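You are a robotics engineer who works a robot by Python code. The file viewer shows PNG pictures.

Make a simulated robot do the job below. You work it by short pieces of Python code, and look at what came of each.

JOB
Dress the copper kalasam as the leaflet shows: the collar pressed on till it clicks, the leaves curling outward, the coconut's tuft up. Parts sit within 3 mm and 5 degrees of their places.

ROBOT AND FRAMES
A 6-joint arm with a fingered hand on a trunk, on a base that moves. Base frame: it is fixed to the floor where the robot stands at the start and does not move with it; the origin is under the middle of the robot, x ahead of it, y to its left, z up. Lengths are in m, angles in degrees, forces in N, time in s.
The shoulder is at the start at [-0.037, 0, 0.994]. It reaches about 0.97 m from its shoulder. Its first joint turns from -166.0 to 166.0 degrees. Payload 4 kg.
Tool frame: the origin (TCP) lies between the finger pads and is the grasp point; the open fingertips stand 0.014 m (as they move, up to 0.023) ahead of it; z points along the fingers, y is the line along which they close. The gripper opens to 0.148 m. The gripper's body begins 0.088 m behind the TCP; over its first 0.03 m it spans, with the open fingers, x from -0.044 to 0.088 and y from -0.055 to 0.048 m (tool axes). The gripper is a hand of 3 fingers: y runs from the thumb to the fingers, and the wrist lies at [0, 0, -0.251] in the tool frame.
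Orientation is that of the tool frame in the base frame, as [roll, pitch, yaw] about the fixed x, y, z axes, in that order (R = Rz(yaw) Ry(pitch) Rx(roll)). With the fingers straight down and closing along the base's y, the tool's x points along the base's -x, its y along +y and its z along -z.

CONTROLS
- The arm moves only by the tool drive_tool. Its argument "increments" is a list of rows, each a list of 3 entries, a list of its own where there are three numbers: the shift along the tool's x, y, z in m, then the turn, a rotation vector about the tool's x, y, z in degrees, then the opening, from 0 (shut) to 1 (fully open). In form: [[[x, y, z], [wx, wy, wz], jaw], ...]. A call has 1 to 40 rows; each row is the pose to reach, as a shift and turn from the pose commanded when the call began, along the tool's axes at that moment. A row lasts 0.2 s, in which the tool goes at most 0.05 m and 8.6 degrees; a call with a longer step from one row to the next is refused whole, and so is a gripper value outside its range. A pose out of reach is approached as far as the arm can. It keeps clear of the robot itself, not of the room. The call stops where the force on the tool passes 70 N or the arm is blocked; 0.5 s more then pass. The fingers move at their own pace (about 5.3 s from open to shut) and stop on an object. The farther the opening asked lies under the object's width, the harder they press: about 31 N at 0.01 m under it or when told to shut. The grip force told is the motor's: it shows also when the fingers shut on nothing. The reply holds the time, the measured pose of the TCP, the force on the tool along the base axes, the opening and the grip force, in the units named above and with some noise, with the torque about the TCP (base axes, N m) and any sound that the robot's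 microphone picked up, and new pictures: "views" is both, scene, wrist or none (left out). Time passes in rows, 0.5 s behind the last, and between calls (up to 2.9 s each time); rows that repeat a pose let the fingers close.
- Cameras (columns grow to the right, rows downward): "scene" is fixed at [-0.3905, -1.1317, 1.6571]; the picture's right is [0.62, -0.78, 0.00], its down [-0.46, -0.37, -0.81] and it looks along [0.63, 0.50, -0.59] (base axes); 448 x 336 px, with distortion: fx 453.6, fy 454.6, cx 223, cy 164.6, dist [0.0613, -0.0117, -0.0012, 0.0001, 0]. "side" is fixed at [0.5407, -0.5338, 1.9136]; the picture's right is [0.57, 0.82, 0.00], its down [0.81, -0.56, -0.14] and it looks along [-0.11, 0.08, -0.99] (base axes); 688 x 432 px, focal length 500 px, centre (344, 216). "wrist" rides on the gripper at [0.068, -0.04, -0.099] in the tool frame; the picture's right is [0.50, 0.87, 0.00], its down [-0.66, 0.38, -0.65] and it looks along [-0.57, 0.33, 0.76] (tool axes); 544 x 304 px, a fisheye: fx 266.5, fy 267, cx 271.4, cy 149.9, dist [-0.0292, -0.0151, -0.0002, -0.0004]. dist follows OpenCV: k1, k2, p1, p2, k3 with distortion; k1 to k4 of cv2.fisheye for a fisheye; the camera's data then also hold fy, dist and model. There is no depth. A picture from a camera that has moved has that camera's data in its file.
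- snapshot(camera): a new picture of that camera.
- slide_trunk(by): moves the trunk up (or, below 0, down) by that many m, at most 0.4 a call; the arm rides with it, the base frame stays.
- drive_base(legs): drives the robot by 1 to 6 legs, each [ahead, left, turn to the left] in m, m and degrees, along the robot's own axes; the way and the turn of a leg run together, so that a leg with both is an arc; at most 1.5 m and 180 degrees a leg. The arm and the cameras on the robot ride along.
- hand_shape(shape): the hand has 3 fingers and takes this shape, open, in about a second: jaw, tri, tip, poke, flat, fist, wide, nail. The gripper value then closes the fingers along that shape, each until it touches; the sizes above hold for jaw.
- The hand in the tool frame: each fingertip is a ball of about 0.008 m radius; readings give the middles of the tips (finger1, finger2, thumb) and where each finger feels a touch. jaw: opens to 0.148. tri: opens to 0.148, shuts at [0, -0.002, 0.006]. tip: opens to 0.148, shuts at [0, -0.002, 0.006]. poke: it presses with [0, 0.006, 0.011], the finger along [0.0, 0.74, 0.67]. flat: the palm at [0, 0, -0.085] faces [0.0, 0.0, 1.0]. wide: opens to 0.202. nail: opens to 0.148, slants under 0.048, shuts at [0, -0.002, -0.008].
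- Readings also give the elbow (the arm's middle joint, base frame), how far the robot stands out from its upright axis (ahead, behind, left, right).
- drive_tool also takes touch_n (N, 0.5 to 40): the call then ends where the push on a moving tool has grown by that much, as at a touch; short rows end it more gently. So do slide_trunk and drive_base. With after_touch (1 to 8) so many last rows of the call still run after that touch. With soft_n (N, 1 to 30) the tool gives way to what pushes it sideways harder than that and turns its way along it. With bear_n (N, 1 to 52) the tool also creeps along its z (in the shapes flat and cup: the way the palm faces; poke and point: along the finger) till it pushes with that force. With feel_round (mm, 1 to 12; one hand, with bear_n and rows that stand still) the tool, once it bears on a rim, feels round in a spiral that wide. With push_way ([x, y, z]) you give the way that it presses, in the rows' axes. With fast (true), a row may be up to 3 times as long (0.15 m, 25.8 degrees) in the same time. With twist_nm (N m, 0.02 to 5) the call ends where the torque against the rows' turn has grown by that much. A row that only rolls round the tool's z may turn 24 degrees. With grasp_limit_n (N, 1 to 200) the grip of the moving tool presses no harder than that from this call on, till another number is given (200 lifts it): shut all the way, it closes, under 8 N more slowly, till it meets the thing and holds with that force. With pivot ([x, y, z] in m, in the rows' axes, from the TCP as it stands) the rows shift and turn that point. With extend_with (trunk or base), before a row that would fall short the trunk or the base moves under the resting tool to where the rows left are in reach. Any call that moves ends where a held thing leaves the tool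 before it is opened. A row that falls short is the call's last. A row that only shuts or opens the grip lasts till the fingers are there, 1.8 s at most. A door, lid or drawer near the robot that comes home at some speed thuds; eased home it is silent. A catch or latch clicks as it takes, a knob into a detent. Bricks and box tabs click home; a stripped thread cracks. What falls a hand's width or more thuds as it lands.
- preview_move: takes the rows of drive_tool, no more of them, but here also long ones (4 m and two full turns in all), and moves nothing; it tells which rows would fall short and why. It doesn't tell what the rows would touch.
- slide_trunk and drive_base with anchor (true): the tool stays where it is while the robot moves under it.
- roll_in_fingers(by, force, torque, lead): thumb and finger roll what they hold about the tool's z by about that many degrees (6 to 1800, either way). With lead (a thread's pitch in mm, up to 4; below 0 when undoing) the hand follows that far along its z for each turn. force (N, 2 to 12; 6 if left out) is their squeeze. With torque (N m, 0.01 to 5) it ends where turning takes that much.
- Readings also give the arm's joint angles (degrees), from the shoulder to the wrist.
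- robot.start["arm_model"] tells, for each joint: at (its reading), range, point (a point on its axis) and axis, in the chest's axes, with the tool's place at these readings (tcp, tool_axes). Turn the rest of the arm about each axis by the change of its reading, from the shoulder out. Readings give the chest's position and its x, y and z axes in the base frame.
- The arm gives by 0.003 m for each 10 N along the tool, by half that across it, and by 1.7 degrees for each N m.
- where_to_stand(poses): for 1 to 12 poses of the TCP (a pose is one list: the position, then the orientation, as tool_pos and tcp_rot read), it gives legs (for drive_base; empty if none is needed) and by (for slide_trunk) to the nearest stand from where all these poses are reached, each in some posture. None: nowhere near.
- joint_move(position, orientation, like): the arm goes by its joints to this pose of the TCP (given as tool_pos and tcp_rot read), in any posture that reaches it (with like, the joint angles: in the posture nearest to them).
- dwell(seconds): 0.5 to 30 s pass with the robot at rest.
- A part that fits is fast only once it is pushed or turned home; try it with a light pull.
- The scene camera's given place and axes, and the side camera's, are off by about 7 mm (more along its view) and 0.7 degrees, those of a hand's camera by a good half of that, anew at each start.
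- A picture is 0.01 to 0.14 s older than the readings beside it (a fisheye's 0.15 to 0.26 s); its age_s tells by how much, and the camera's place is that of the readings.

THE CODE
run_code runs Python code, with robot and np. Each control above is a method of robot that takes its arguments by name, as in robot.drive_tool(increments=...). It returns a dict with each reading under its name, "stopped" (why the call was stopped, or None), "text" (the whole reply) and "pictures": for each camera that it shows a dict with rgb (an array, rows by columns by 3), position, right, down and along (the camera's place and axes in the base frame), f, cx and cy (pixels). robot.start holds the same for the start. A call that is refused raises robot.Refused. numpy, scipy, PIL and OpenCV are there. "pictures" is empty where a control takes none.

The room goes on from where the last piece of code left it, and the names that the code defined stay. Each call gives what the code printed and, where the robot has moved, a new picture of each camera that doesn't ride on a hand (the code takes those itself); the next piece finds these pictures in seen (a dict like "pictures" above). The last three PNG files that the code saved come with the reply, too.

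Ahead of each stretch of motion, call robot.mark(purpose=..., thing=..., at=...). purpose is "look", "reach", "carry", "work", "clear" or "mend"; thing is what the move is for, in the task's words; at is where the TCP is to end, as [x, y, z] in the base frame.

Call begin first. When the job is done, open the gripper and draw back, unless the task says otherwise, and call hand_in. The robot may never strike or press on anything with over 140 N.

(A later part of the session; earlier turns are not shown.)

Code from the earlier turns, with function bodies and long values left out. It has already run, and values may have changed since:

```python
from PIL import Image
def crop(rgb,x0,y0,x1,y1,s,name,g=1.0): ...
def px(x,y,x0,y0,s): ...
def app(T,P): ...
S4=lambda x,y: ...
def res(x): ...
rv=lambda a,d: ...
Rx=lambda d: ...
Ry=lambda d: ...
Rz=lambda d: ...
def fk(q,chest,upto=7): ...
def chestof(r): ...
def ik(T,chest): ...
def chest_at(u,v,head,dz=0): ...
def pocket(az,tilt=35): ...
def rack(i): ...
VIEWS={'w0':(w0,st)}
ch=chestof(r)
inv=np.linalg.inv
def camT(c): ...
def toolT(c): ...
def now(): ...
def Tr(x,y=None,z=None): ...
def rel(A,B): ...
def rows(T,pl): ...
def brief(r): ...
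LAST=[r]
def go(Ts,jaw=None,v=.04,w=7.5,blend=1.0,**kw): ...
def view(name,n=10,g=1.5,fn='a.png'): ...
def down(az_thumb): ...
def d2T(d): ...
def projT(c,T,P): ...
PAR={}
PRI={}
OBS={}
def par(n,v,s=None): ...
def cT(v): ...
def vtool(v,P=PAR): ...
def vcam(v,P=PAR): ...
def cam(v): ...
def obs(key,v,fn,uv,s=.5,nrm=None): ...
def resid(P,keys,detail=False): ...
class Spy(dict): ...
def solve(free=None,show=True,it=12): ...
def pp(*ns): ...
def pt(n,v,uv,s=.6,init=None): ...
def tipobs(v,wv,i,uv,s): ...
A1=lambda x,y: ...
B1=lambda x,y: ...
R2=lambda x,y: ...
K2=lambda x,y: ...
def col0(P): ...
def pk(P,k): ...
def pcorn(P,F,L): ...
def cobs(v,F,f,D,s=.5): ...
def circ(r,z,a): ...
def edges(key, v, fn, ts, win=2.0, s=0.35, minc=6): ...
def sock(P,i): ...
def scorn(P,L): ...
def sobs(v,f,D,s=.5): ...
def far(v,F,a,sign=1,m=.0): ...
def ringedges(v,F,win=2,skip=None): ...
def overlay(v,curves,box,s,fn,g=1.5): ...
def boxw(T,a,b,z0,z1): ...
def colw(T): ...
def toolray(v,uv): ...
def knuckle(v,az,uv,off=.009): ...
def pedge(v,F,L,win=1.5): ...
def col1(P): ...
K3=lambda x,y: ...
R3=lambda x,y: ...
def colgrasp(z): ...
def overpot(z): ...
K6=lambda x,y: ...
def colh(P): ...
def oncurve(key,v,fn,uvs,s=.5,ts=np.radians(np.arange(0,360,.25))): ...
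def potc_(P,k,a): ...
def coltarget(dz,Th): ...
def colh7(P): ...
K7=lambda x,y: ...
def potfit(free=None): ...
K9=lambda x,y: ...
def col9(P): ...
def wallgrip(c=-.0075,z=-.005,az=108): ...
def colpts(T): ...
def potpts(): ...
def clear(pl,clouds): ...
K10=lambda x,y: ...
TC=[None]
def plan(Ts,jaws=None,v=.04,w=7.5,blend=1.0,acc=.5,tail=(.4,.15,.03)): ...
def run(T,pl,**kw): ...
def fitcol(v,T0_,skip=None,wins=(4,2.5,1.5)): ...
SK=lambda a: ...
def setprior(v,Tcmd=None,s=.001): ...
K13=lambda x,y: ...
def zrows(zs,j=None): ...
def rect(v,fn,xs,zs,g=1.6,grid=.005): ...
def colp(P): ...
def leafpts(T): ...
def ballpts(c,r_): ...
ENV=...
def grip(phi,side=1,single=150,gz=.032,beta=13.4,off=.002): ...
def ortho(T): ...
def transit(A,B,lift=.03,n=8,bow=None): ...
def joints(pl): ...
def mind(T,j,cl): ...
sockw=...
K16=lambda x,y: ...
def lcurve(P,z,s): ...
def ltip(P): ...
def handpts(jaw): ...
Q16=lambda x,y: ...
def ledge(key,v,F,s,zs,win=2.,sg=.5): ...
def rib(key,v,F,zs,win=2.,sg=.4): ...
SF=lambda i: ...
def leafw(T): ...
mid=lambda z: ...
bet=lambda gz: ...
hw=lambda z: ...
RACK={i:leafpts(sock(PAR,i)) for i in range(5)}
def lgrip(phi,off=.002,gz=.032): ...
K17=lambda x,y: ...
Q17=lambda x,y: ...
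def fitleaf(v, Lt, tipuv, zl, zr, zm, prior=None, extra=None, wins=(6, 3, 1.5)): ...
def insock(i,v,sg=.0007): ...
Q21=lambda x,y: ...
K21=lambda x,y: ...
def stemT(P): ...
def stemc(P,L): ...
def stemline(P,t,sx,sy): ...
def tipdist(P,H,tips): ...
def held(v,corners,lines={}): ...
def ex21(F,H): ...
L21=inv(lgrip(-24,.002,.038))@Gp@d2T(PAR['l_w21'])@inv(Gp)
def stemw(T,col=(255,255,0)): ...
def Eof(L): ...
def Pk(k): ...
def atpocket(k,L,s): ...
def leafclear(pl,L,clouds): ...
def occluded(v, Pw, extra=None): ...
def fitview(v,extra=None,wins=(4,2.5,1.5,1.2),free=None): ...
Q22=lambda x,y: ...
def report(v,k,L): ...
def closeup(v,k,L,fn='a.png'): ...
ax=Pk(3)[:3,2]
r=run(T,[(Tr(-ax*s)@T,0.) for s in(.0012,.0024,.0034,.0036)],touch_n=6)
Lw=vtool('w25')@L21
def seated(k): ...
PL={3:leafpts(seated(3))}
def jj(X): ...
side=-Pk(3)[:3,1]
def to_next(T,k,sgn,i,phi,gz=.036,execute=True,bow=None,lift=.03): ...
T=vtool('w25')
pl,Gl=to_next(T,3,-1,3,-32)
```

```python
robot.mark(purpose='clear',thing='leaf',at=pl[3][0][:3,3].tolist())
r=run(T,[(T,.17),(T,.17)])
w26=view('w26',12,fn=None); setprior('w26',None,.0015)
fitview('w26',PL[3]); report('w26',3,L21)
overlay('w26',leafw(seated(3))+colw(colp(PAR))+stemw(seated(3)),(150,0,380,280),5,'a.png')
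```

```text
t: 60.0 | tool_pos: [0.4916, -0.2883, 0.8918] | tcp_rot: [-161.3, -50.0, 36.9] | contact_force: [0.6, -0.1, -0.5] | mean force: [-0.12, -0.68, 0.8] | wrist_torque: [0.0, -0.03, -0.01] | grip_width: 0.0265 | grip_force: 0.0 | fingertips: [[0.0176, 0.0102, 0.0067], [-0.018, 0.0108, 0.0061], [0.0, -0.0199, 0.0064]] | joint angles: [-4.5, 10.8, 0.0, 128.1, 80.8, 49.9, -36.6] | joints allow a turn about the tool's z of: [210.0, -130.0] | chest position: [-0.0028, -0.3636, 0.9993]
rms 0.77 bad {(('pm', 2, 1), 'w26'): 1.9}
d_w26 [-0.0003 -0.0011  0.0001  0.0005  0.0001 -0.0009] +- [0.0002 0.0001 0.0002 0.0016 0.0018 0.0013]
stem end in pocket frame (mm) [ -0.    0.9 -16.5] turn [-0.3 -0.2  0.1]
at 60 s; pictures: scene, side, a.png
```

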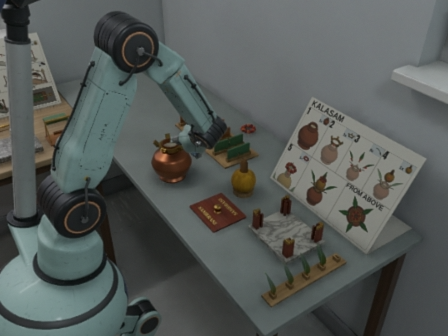

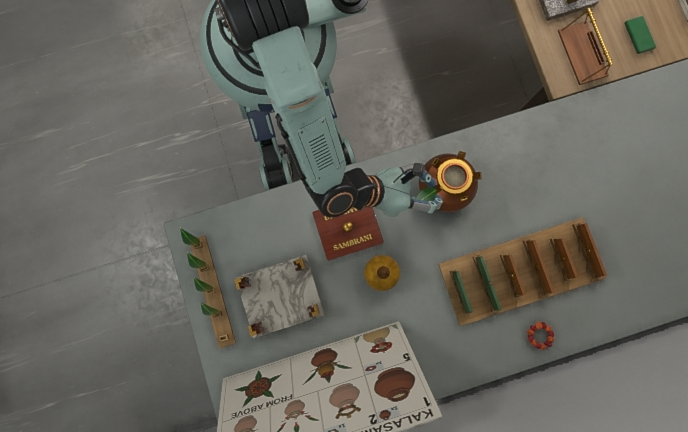

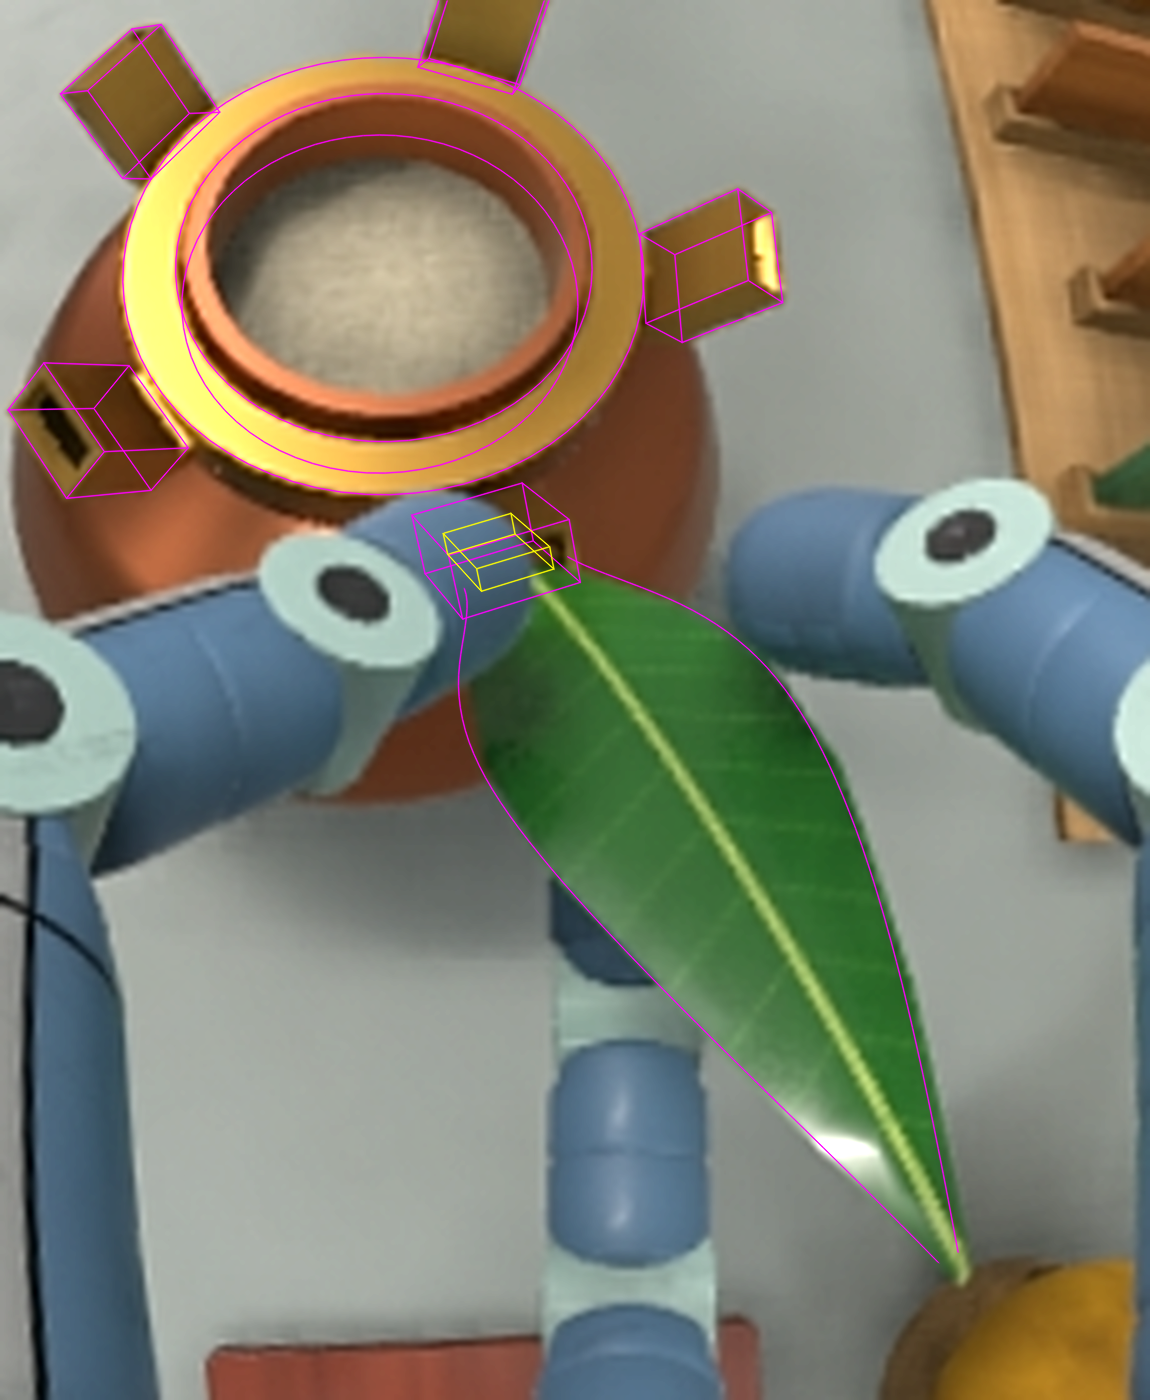

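```python
import io,contextlib
def quiet(f,*a,**k):
    with contextlib.redirect_stdout(io.StringIO()): return f(*a,**k)
T=vtool('w26'); pl,Gl=quiet(to_next,T,3,-1,3,-32)
robot.mark(purpose='reach',thing='leaf',at=Gl[:3,3].tolist())
r=run(T,pl)
def rackview(v,i,fn='a.png'):
    view(v,12,fn=None); setprior(v,None,.0012); print(rel(TC[0],vtool(v))[0])
    for win in(5,3,1.5,1.5):
        for m in range(max(0,i-1),i+1):
            ex=RACK[i] if m<i else None
            for s in(1,-1):
                zs=np.linspace(.012,.088,20); zs=zs[~occluded(v,app(sock(PAR,m),lcurve(PAR,zs,s)),ex)]
                if len(zs): ledge('l%d'%m,v,SF(m),s,zs,win)
            zs=np.linspace(.008,.085,16); zs=zs[~occluded(v,app(sock(PAR,m),lcurve(PAR,zs,0)),ex)]
            if len(zs): rib('l%d'%m,v,SF(m),zs,win)
        solve(['d_'+v],show=win==1.5)
    pp('d_'+v)
    overlay(v,sum([leafw(sock(PAR,m)) for m in range(max(0,i-1),i+1)]+[sockw(m) for m in range(max(0,i-1),min(5,i+2))],[]),(160,0,400,290),5,fn)
rackview('w27',3)
```

```text
t: 65.4 | tool_pos: [0.428, -0.7896, 0.8197] | tcp_rot: [158.9, -28.2, -46.4] | contact_force: [-0.3, 0.9, 0.3] | wrist_torque: [0.01, 0.0, -0.01] | grip_width: 0.0271 | grip_force: 0.1 | fingertips: [[0.0176, 0.0102, 0.0067], [-0.018, 0.0108, 0.0061], [-0.0004, -0.0208, 0.0056]] | joint angles: [17.7, 23.4, 0.0, 109.3, -61.4, 26.2, 161.1] | joints allow a turn about the tool's z of: [10.0, -330.0] | chest position: [-0.0028, -0.3636, 0.9993]
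[-0.0009 -0.0003  0.0009]
rms 0.46 bad {}
rms 0.44 bad {}
d_w27 [-0.0004 -0.0004 -0.0011  0.0007 -0.0004 -0.0006] +- [0.0002 0.0002 0.0003 0.0017 0.0014 0.0015]
at 65 s; pictures: scene, side, a.png
```

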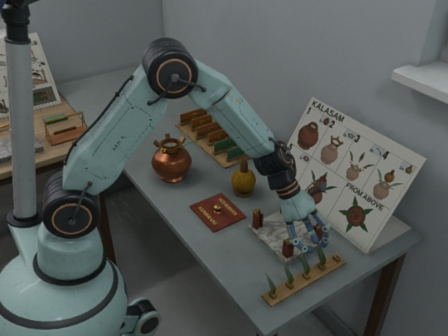

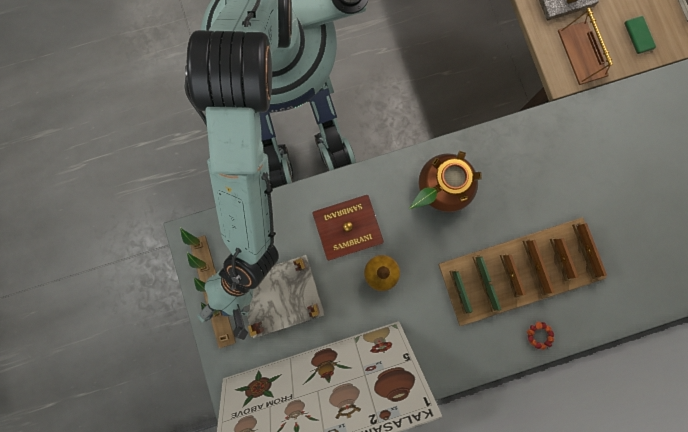

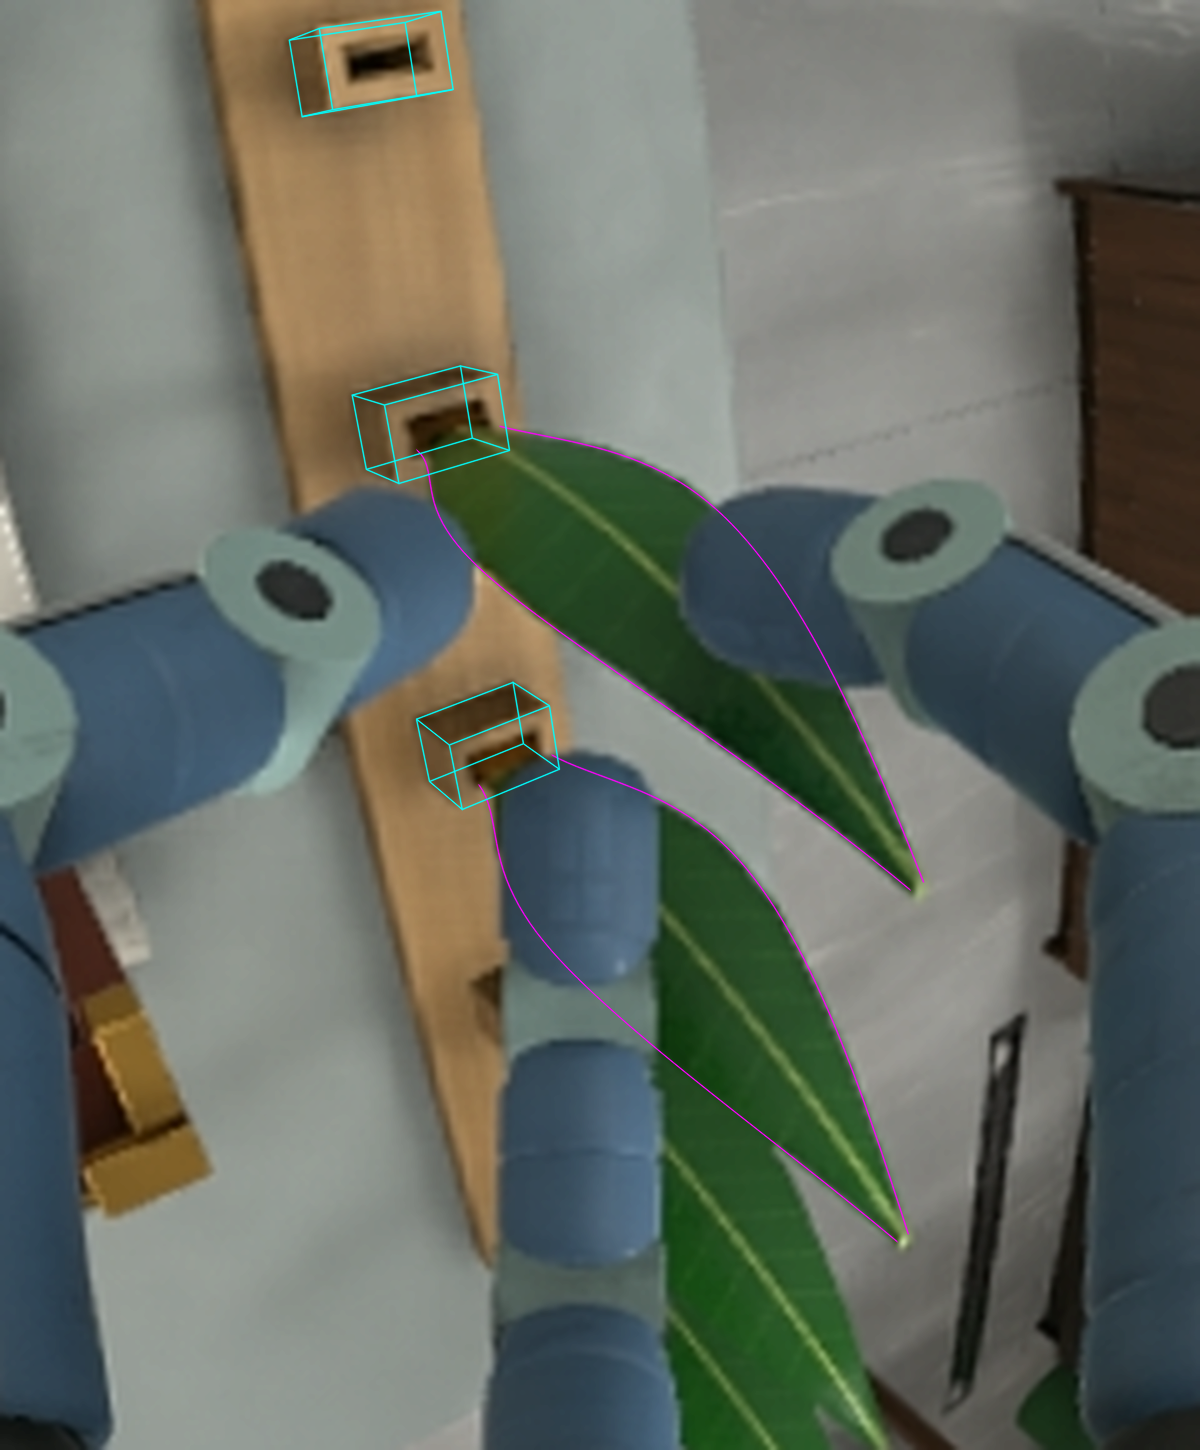

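```python
def pinch(v,i,phi,vn,gz=.036):
    T=vtool(v); G=sock(PAR,i)@lgrip(phi,.003,gz)
    pl=plan([T,sock(PAR,i)@lgrip(phi,.0042,gz)@Tr(0,0,-.012),G],[.17]*3,v=.012,tail=(.4,.1))
    clear(pl,{'own':RACK[i],**({'next':RACK[i-1]} if i else {})})
    r=run(T,pl+[(G,0.),(G,0.)])
    view(vn,12,fn=None); setprior(vn,TC[0],.001)
    overlay(vn,sum([leafw(sock(PAR,m)) for m in range(max(0,i-1),i+1)]+[sockw(m) for m in range(max(0,i-1),min(5,i+2))],[]),(160,0,400,290),5,'a.png')
    return r
r=pinch('w27',3,-32,'w28')
```

```text
own [8, 8, 7, 6, 6, 6]
next [14, 11, 8, 3, 1, 1]
t: 68.4 | tool_pos: [0.4283, -0.811, 0.791] | tcp_rot: [158.9, -28.1, -46.5] | contact_force: [1.6, -0.2, 0.5] | mean force: [1.16, 0.1, 0.14] | wrist_torque: [0.0, 0.02, -0.04] | grip_width: 0.0049 | grip_force: 21.7 | fingertips: [[0.0045, 0.0011, 0.0034], [-0.0076, 0.0036, 0.0061], [0.0, -0.0082, 0.004]] | touch: [-, [-0.0026, 0.0025, 0.0053], [-0.0008, -0.0032, 0.0043]] | joint angles: [19.6, 28.1, 0.0, 106.8, -65.6, 24.0, 164.4] | joints allow a turn about the tool's z of: [0.0, -340.0] | chest position: [-0.0027, -0.3637, 0.9993]
at 68 s; pictures: scene, side, a.png
```

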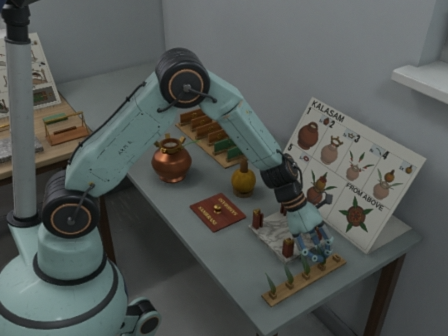

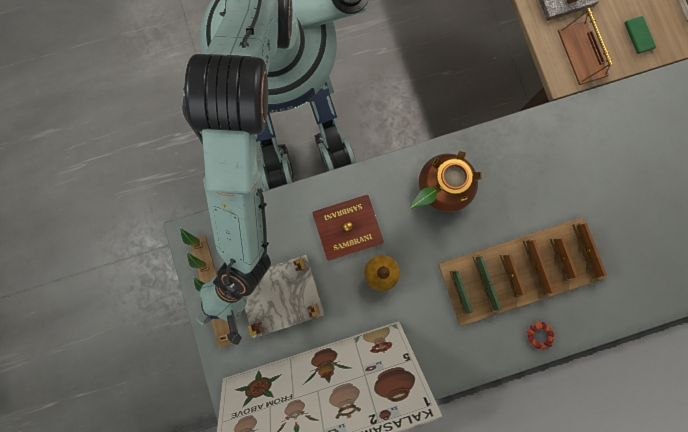

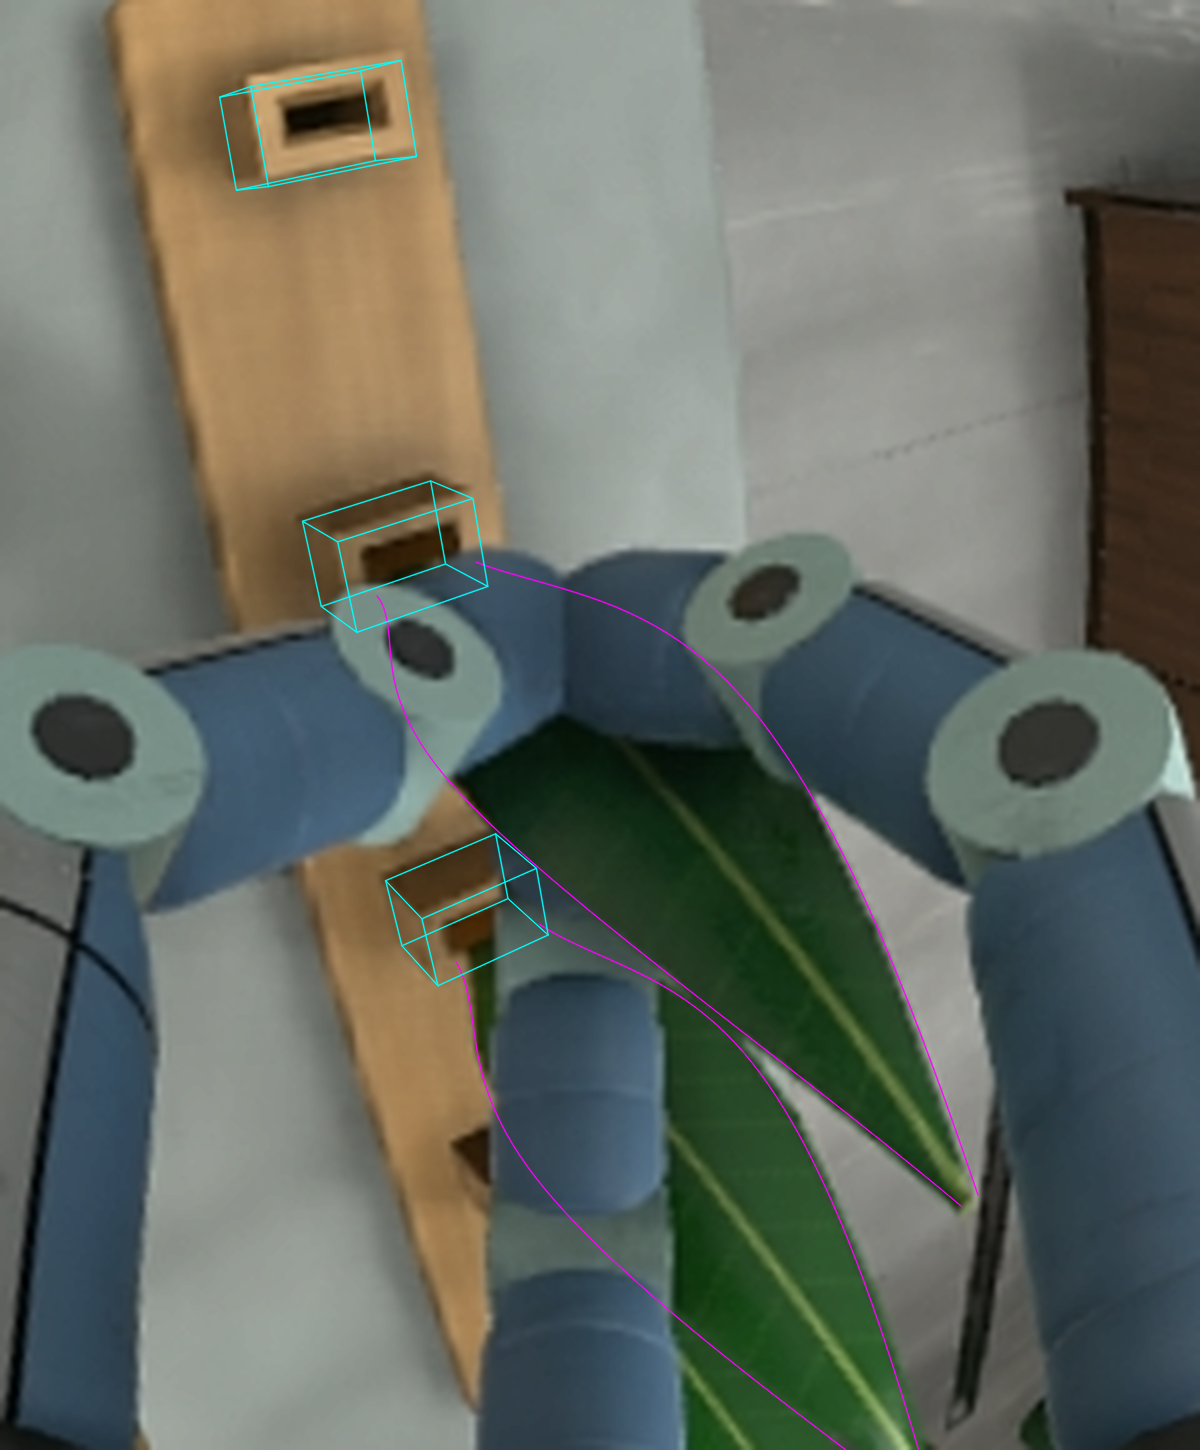

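```python
robot.mark(purpose='carry',thing='leaf',at=atpocket(4,inv(lgrip(-32,.003,.036)),-.015)[:3,3].tolist())
T=TC[0]; r=run(T,plan([T,Tr(0,0,.027)@T],v=.012,acc=.35))
w29=view('w29',16,fn=None); setprior('w29',TC[0])
Image.fromarray(np.hstack([np.array(crop(VIEWS[v][0]['rgb'],210,60,370,260,6,None,1.7)) for v in('w28','w29')])).save('a.png')
crop(w29['rgb'],210,80,270,125,20,'b.png',2.)
```

```text
t: 69.9 | tool_pos: [0.4283, -0.8109, 0.8176] | tcp_rot: [158.9, -28.3, -46.4] | contact_force: [1.3, -0.1, -0.3] | wrist_torque: [-0.02, 0.01, 0.03] | grip_width: 0.0049 | grip_force: 21.0 | fingertips: [[0.0045, 0.0011, 0.0034], [-0.0078, 0.0059, 0.0049], [0.0, -0.0082, 0.004]] | touch: [-, [-0.003, 0.0021, 0.005], -] | joint angles: [19.7, 25.0, 0.0, 106.6, -59.4, 25.4, 157.4] | joints allow a turn about the tool's z of: [10.0, -330.0] | chest position: [-0.0028, -0.3636, 0.9993]
at 70 s; pictures: scene, side, a.png, b.png
```

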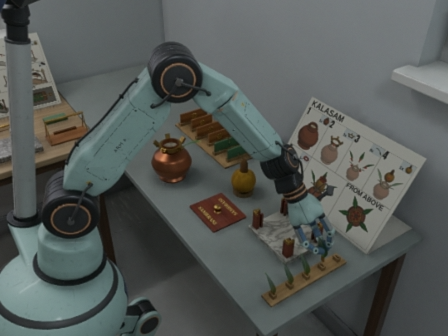

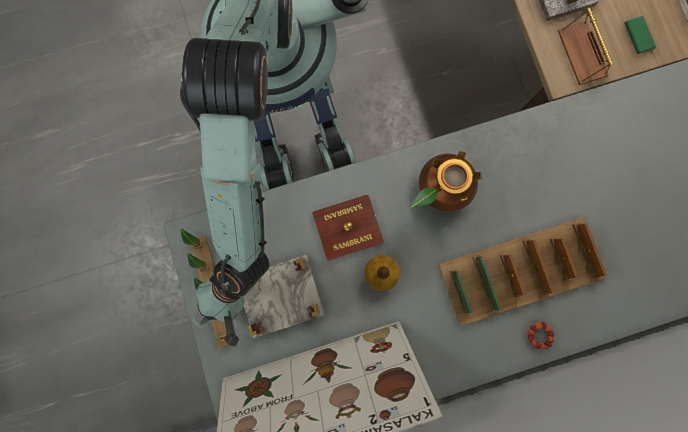

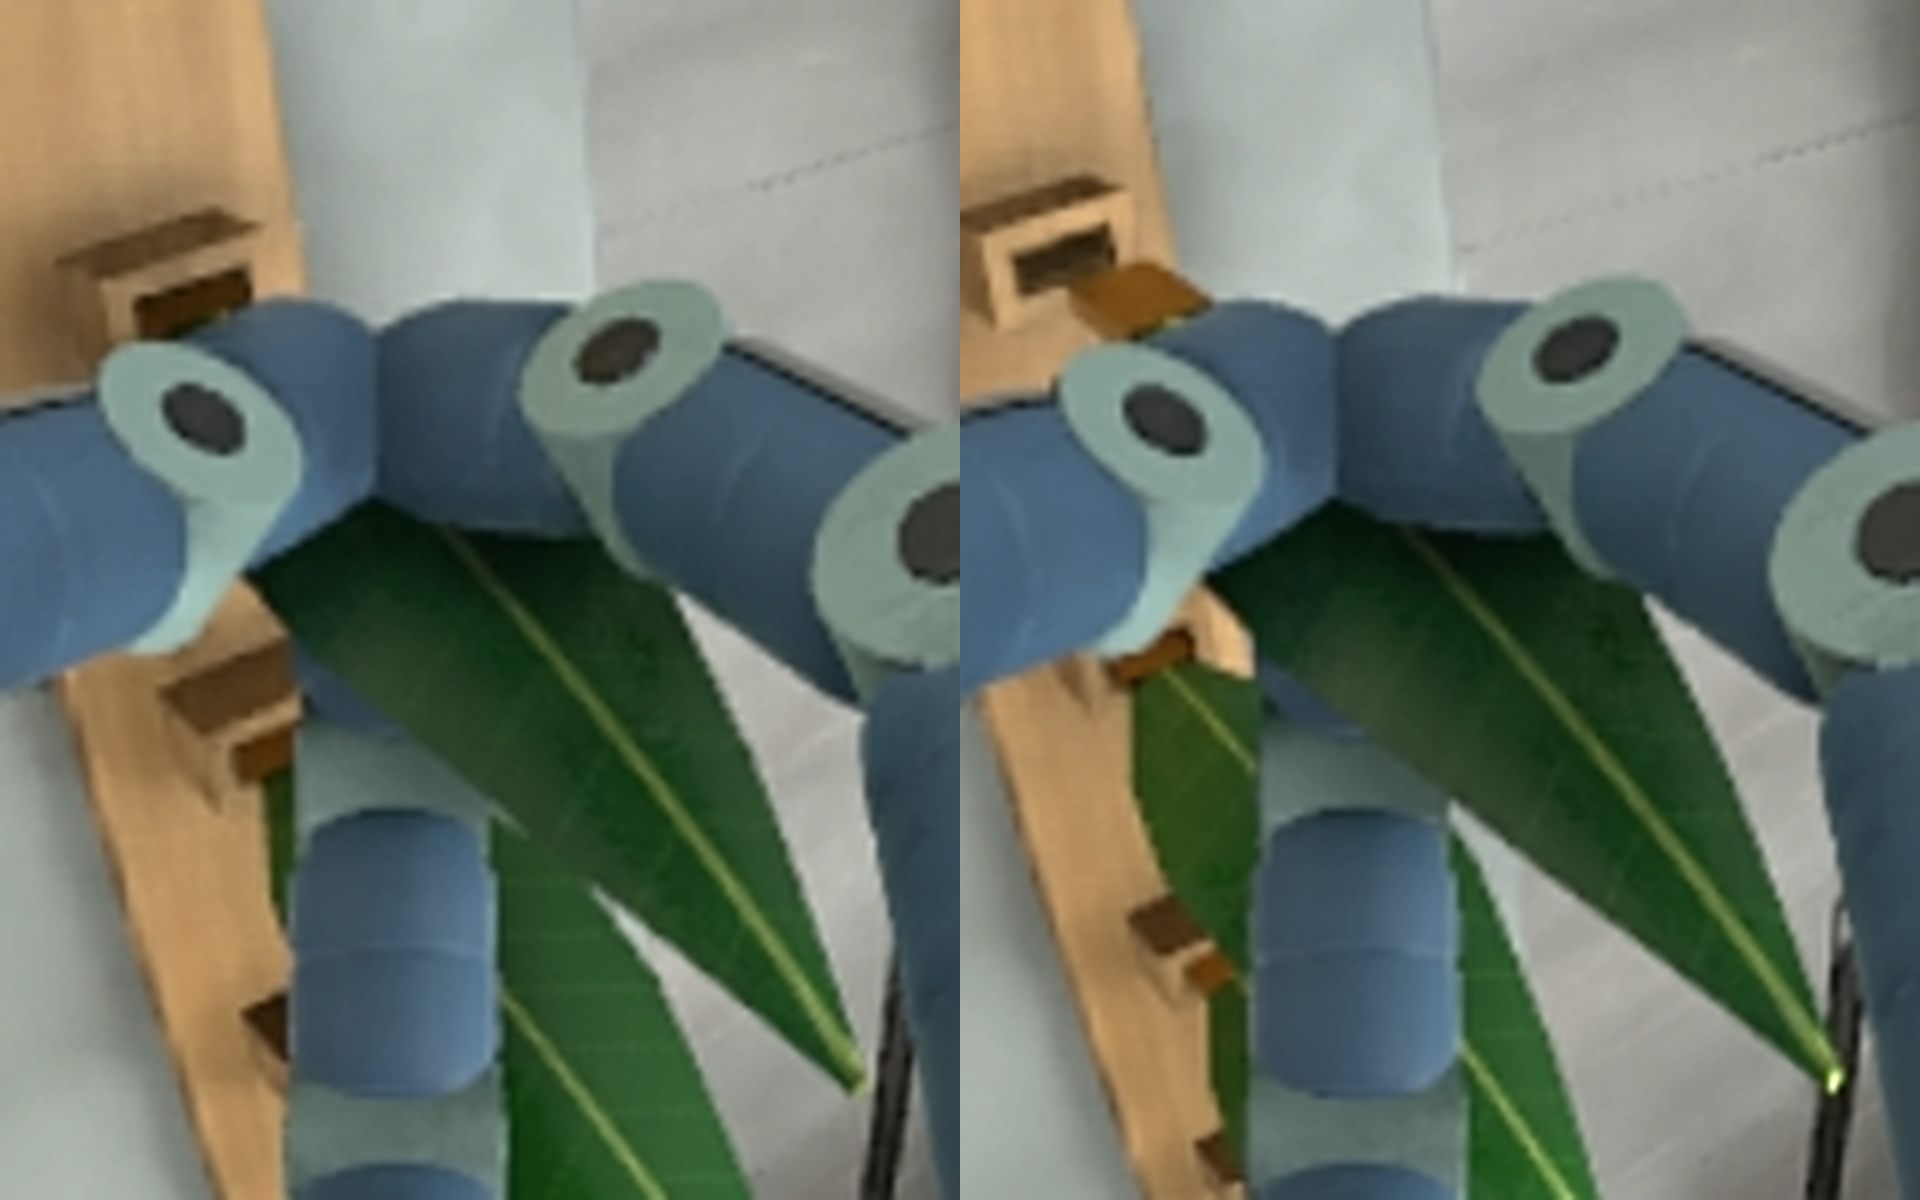

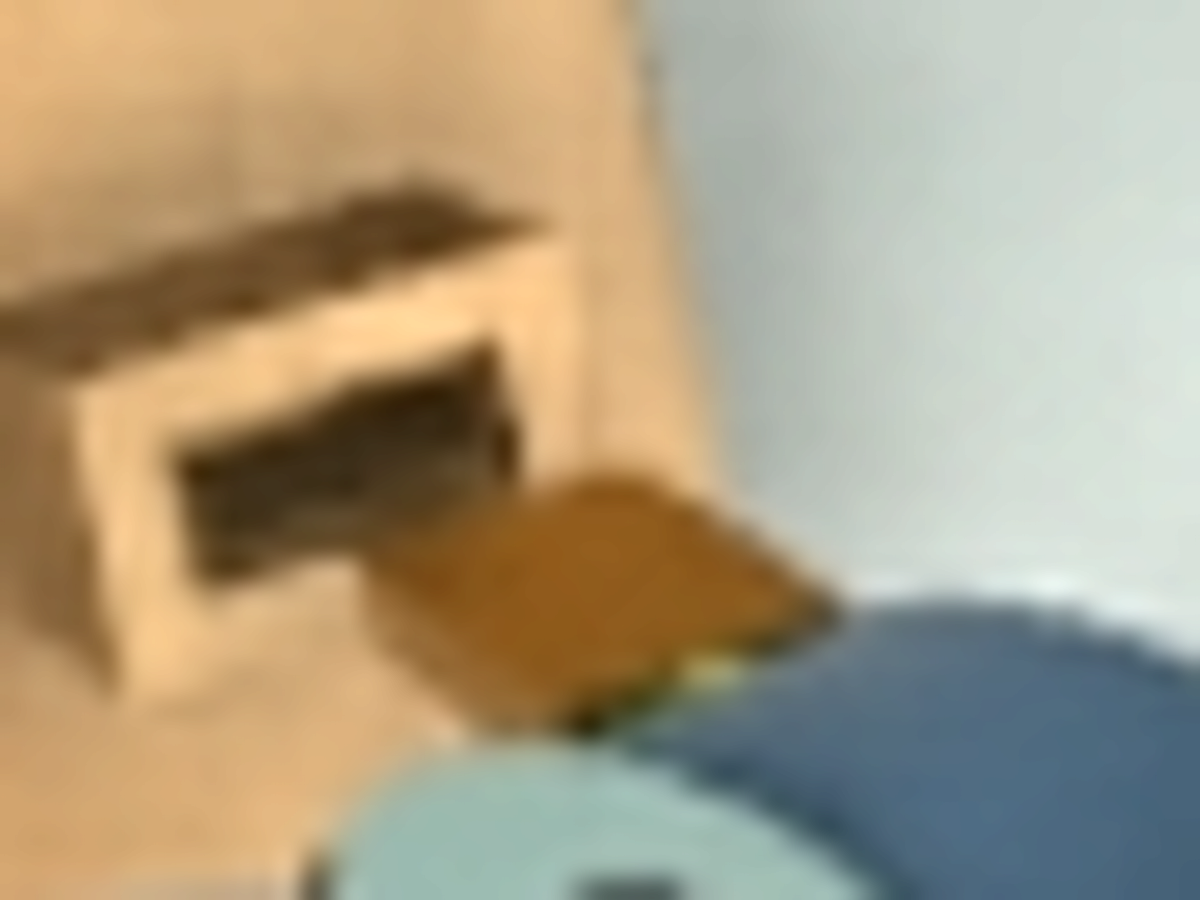

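```python
K5=lambda x,y:px(x,y,160,0,5); Q29=lambda x,y:px(x,y,210,80,20); ID=lambda x,y:np.array([x,y])
sobs('w28',ID,{(3,-1,-1,1):K21(55,260),(3,-1,1,1):K21(218,205),(3,-1,-1,0):K21(98,286),(3,-1,1,0):K21(265,227),(4,-1,-1,0):K5(248,77),(4,-1,1,0):K5(400,52),(4,1,-1,0):K5(265,180),(2,-1,-1,1):K21(160,692)})
solve(['d_w28'])
def inhand(v,vin,i,tip,corners,lines,L0):
    def ex(F,H):
        held(v,corners,lines)(F,H); q=np.array([mid(.02),0,.02])
        OBS[('ins',v)]=(None,lambda P:(app(inv(sock(P,i))@vtool(vin,P)@H(P),q)-q-[0,0,.0007])/[1.5,1.5,.8],None,.001,None)
    Lw=vtool(v)@L0; vis=lambda s:(lambda zs:zs[~occluded(v,app(Lw,lcurve(PAR,zs,s)))])(np.linspace(.044,.088,16))
    L=fitleaf(v,L0,tip,vis(-1),vis(1),vis(0),extra=ex,wins=(4,2,1.5))
    print(rel(sock(PAR,i),vtool(vin)@L),tipdist(PAR,lambda P:L,np.array(VIEWS[v][1]['fingertips'])))
    Lw=vtool(v)@L; overlay(v,leafw(Lw)+stemw(Lw),(170,70,380,260),6,'a.png'); return L
L29=inhand('w29','w28',3,K21(1833-960,1082),{(-1,-1):Q29(352,557),(-1,1):Q29(628,460),(1,-1):Q29(366,638)},{(-1,1):[Q29(820,588),Q29(740,535)],(1,-1):[Q29(460,722)]},inv(vtool('w28'))@sock(PAR,3))
def carry(T,k,L,i,lift=.04,bow=None,far_=.05):
    Ts=[T]+transit(Tr(0,0,.06)@T,atpocket(k,L,far_),lift,bow=bow)+[atpocket(k,L,.009)]
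    pl=plan(Ts,v=.035,w=8.2,tail=(.45,.18,.05,.01)); joints(pl)
    cl={'posts':ENV['posts'],'pot':ENV['pot'],'coco':ENV['coco'],'placed':np.concatenate(list(PL.values()))}
    if i: cl['rack']=np.concatenate([RACK[m] for m in range(i)])
    clear(pl,{**cl,'leaflet':ENV['leaflet'],'plates':ENV['plates']}); leafclear(pl,L,cl)
    print(robot.preview_move(increments=rows(T,pl))['text'].split('\n')[0]); return pl
T=vtool('w29'); pl=carry(T,4,L29,3,lift=.06,far_=.035)
```

```text
rms 0.87 bad {}
rms 0.79 bad {}
(np.int64(15), np.int64(11), np.int64(12)) [ 0.0007  0.0002 -0.0002] [0.03   0.9771 2.9503] +- [0.0004 0.0003 0.0003] [0.3077 0.4605 0.5163]
(array([ 0.0001, -0.0001, -0.0001]), array([0.03  , 0.9771, 2.9503])) [-0.0059  0.0071 -0.007 ]
rows 31 min [-15.  14.   0.  54. -57.  26. -33.] max [ 20.  46.   0. 106.  40. 103. 155.] step [3. 3. 0. 3. 7. 6. 9.] reach 0.677
posts [47, 67, 79, 83, 91, 105, 124, 129, 132, 139, 146, 154, 163, 173, 184, 193, 203, 214, 224, 232, 243, 255, 270, 283, 287, 293, 293, 285, 282, 281, 281]
pot [382, 393, 397, 388, 381, 371, 355, 331, 309, 290, 274, 259, 246, 233, 218, 200, 183, 167, 153, 139, 127, 117, 108, 96, 85, 77, 65, 54, 49, 47, 47]
coco [245, 262, 269, 252, 234, 209, 186, 169, 156, 148, 139, 125, 113, 102, 95, 93, 92, 92, 91, 91, 94, 98, 104, 116, 131, 143, 139, 132, 129, 128, 127]
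placed [293, 303, 305, 295, 287, 280, 264, 244, 220, 199, 181, 165, 151, 139, 125, 109, 93, 80, 69, 62, 60, 62, 64, 68, 72, 76, 70, 61, 56, 55, 54]
rack [25, 41, 61, 82, 108, 137, 166, 193, 218, 242, 264, 285, 306, 323, 339, 356, 371, 388, 405, 422, 440, 456, 467, 477, 483, 490, 492, 487, 484, 483, 483]
leaflet [162, 176, 185, 186, 186, 188, 191, 195, 200, 206, 211, 210, 210, 209, 210, 210, 212, 216, 215, 209, 200, 186, 171, 158, 145, 134, 127, 128, 128, 128, 128]
plates [432, 446, 452, 442, 423, 398, 376, 357, 341, 327, 315, 305, 291, 272, 253, 236, 221, 208, 196, 187, 178, 167, 155, 144, 137, 130, 120, 112, 108, 108, 107]
leaf-posts [64, 72, 63, 49, 53, 67, 90, 93, 96, 103, 111, 123, 137, 151, 167, 184, 199, 216, 232, 247, 262, 277, 293, 310, 327, 344, 356, 355, 354, 354, 354]
leaf-pot [520, 522, 511, 484, 455, 424, 395, 366, 338, 313, 289, 266, 245, 225, 206, 186, 167, 148, 130, 112, 96, 82, 70, 62, 48, 37, 26, 15, 10, 8, 8]
leaf-coco [333, 336, 327, 301, 273, 246, 222, 201, 177, 157, 140, 123, 109, 98, 91, 87, 86, 89, 97, 107, 118, 130, 142, 153, 165, 179, 189, 190, 190, 190, 190]
leaf-placed [465, 459, 443, 412, 380, 348, 318, 289, 262, 235, 210, 185, 162, 140, 119, 99, 80, 61, 44, 31, 26, 27, 29, 33, 41, 53, 60, 58, 56, 55, 55]
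leaf-rack [58, 64, 69, 76, 96, 123, 153, 182, 211, 239, 265, 290, 314, 336, 358, 379, 399, 417, 436, 453, 471, 489, 507, 524, 543, 560, 572, 572, 571, 571, 571]
every row is in reach
at 70 s; pictures: scene, side, a.png
```

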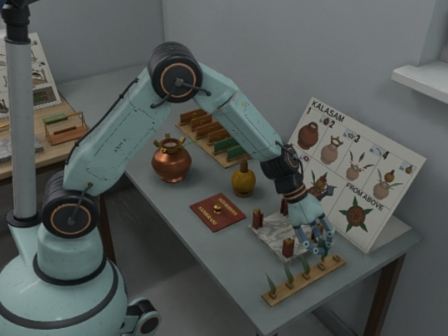

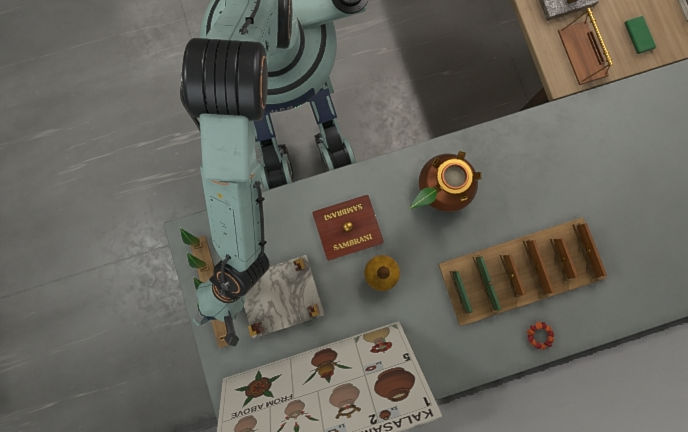

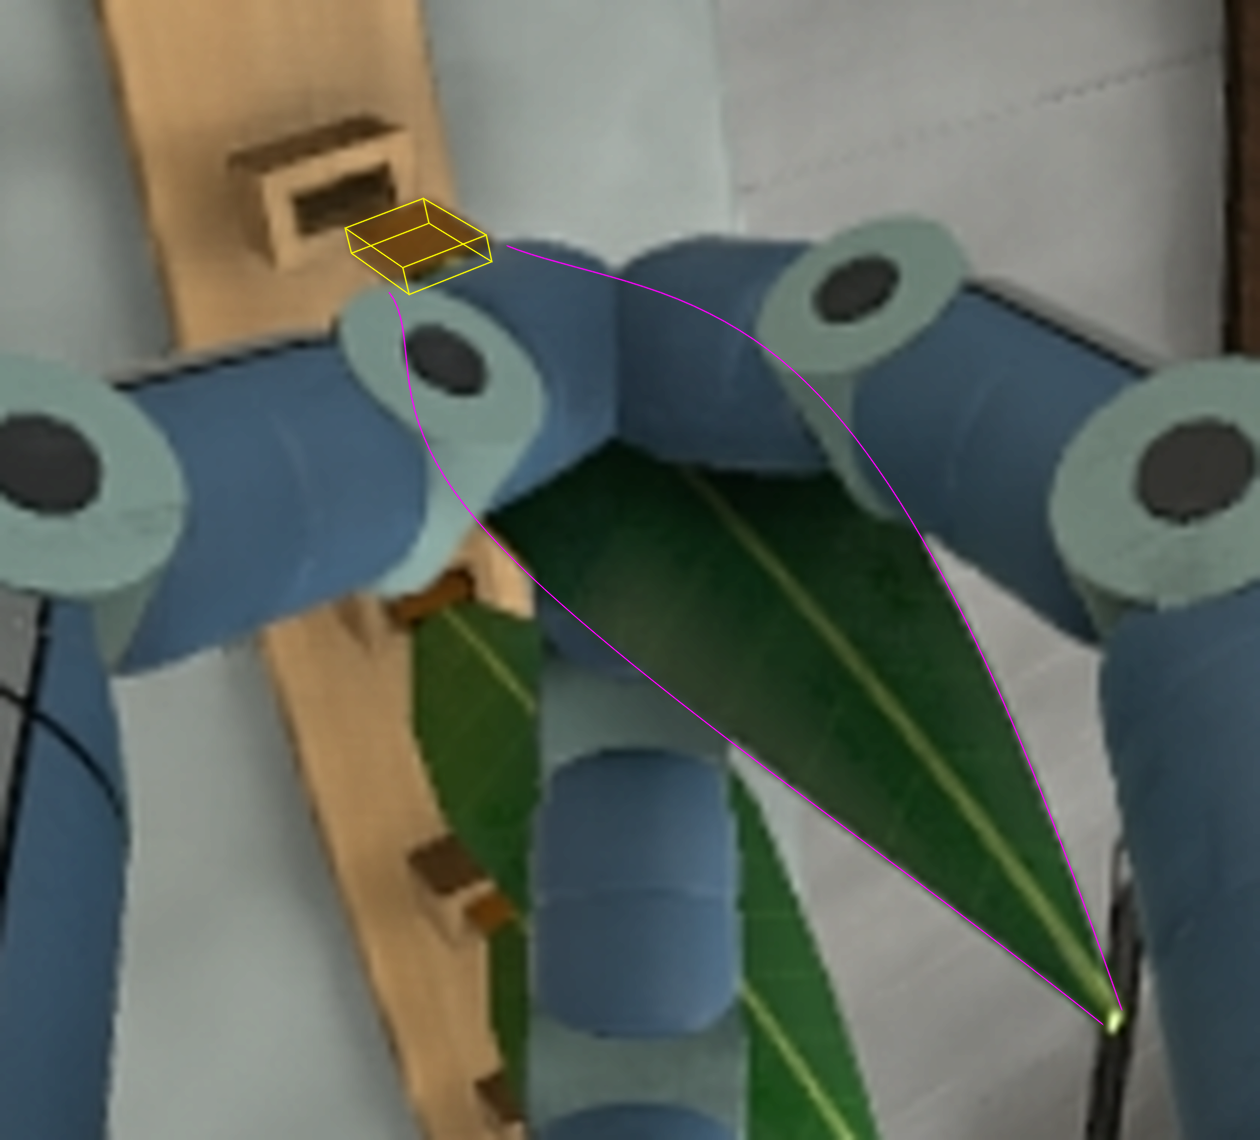

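```python
def look_pocket(v,k,L,cmd=False):
    view(v,12,fn=None); setprior(v,TC[0] if cmd else None,.0013); PRI['d_'+v][1][3:]=.003
    fitview(v,np.concatenate([leafpts(vtool(v)@L)]+list(PL.values()))); report(v,k,L); closeup(v,k,L)
    print('force in pocket frame',Pk(k)[:3,:3].T@LAST[0]['contact_force'])
    Lw=vtool(v)@L; overlay(v,leafw(Lw)+stemw(Lw)+colw(colp(PAR))+sum([leafw(seated(m)) for m in PL],[]),(100,0,444,270),4,'b.png')
r=run(T,pl); look_pocket('w30',4,L29)
```

```text
t: 76.2 | tool_pos: [0.5762, -0.2388, 0.9095] | tcp_rot: [-169.5, -54.2, 109.4] | contact_force: [-0.9, 0.9, -0.3] | wrist_torque: [0.0, -0.02, 0.0] | grip_width: 0.0049 | grip_force: 21.5 | fingertips: [[0.0063, 0.0004, 0.003], [-0.0078, 0.0059, 0.0049], [0.0, -0.0082, 0.004]] | touch: [-, [-0.003, 0.0022, 0.0051], -] | joint angles: [-15.1, 45.5, 0.0, 59.0, 40.1, 99.5, -33.2] | joints allow a turn about the tool's z of: [200.0, -140.0] | chest position: [-0.0027, -0.3636, 0.9993]
rms 0.52 bad {}
d_w30 [ 0.0007 -0.0001  0.0001  0.0026  0.0004  0.0002] +- [0.0003 0.0002 0.0003 0.0021 0.0023 0.0017]
stem end in pocket frame (mm) [-1.6  1.4  5.6] turn [-0.3 -0.1 -0. ]
force in pocket frame [-0.7068  0.5975 -0.9238]
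at 76 s; pictures: scene, side, a.png, b.png
```

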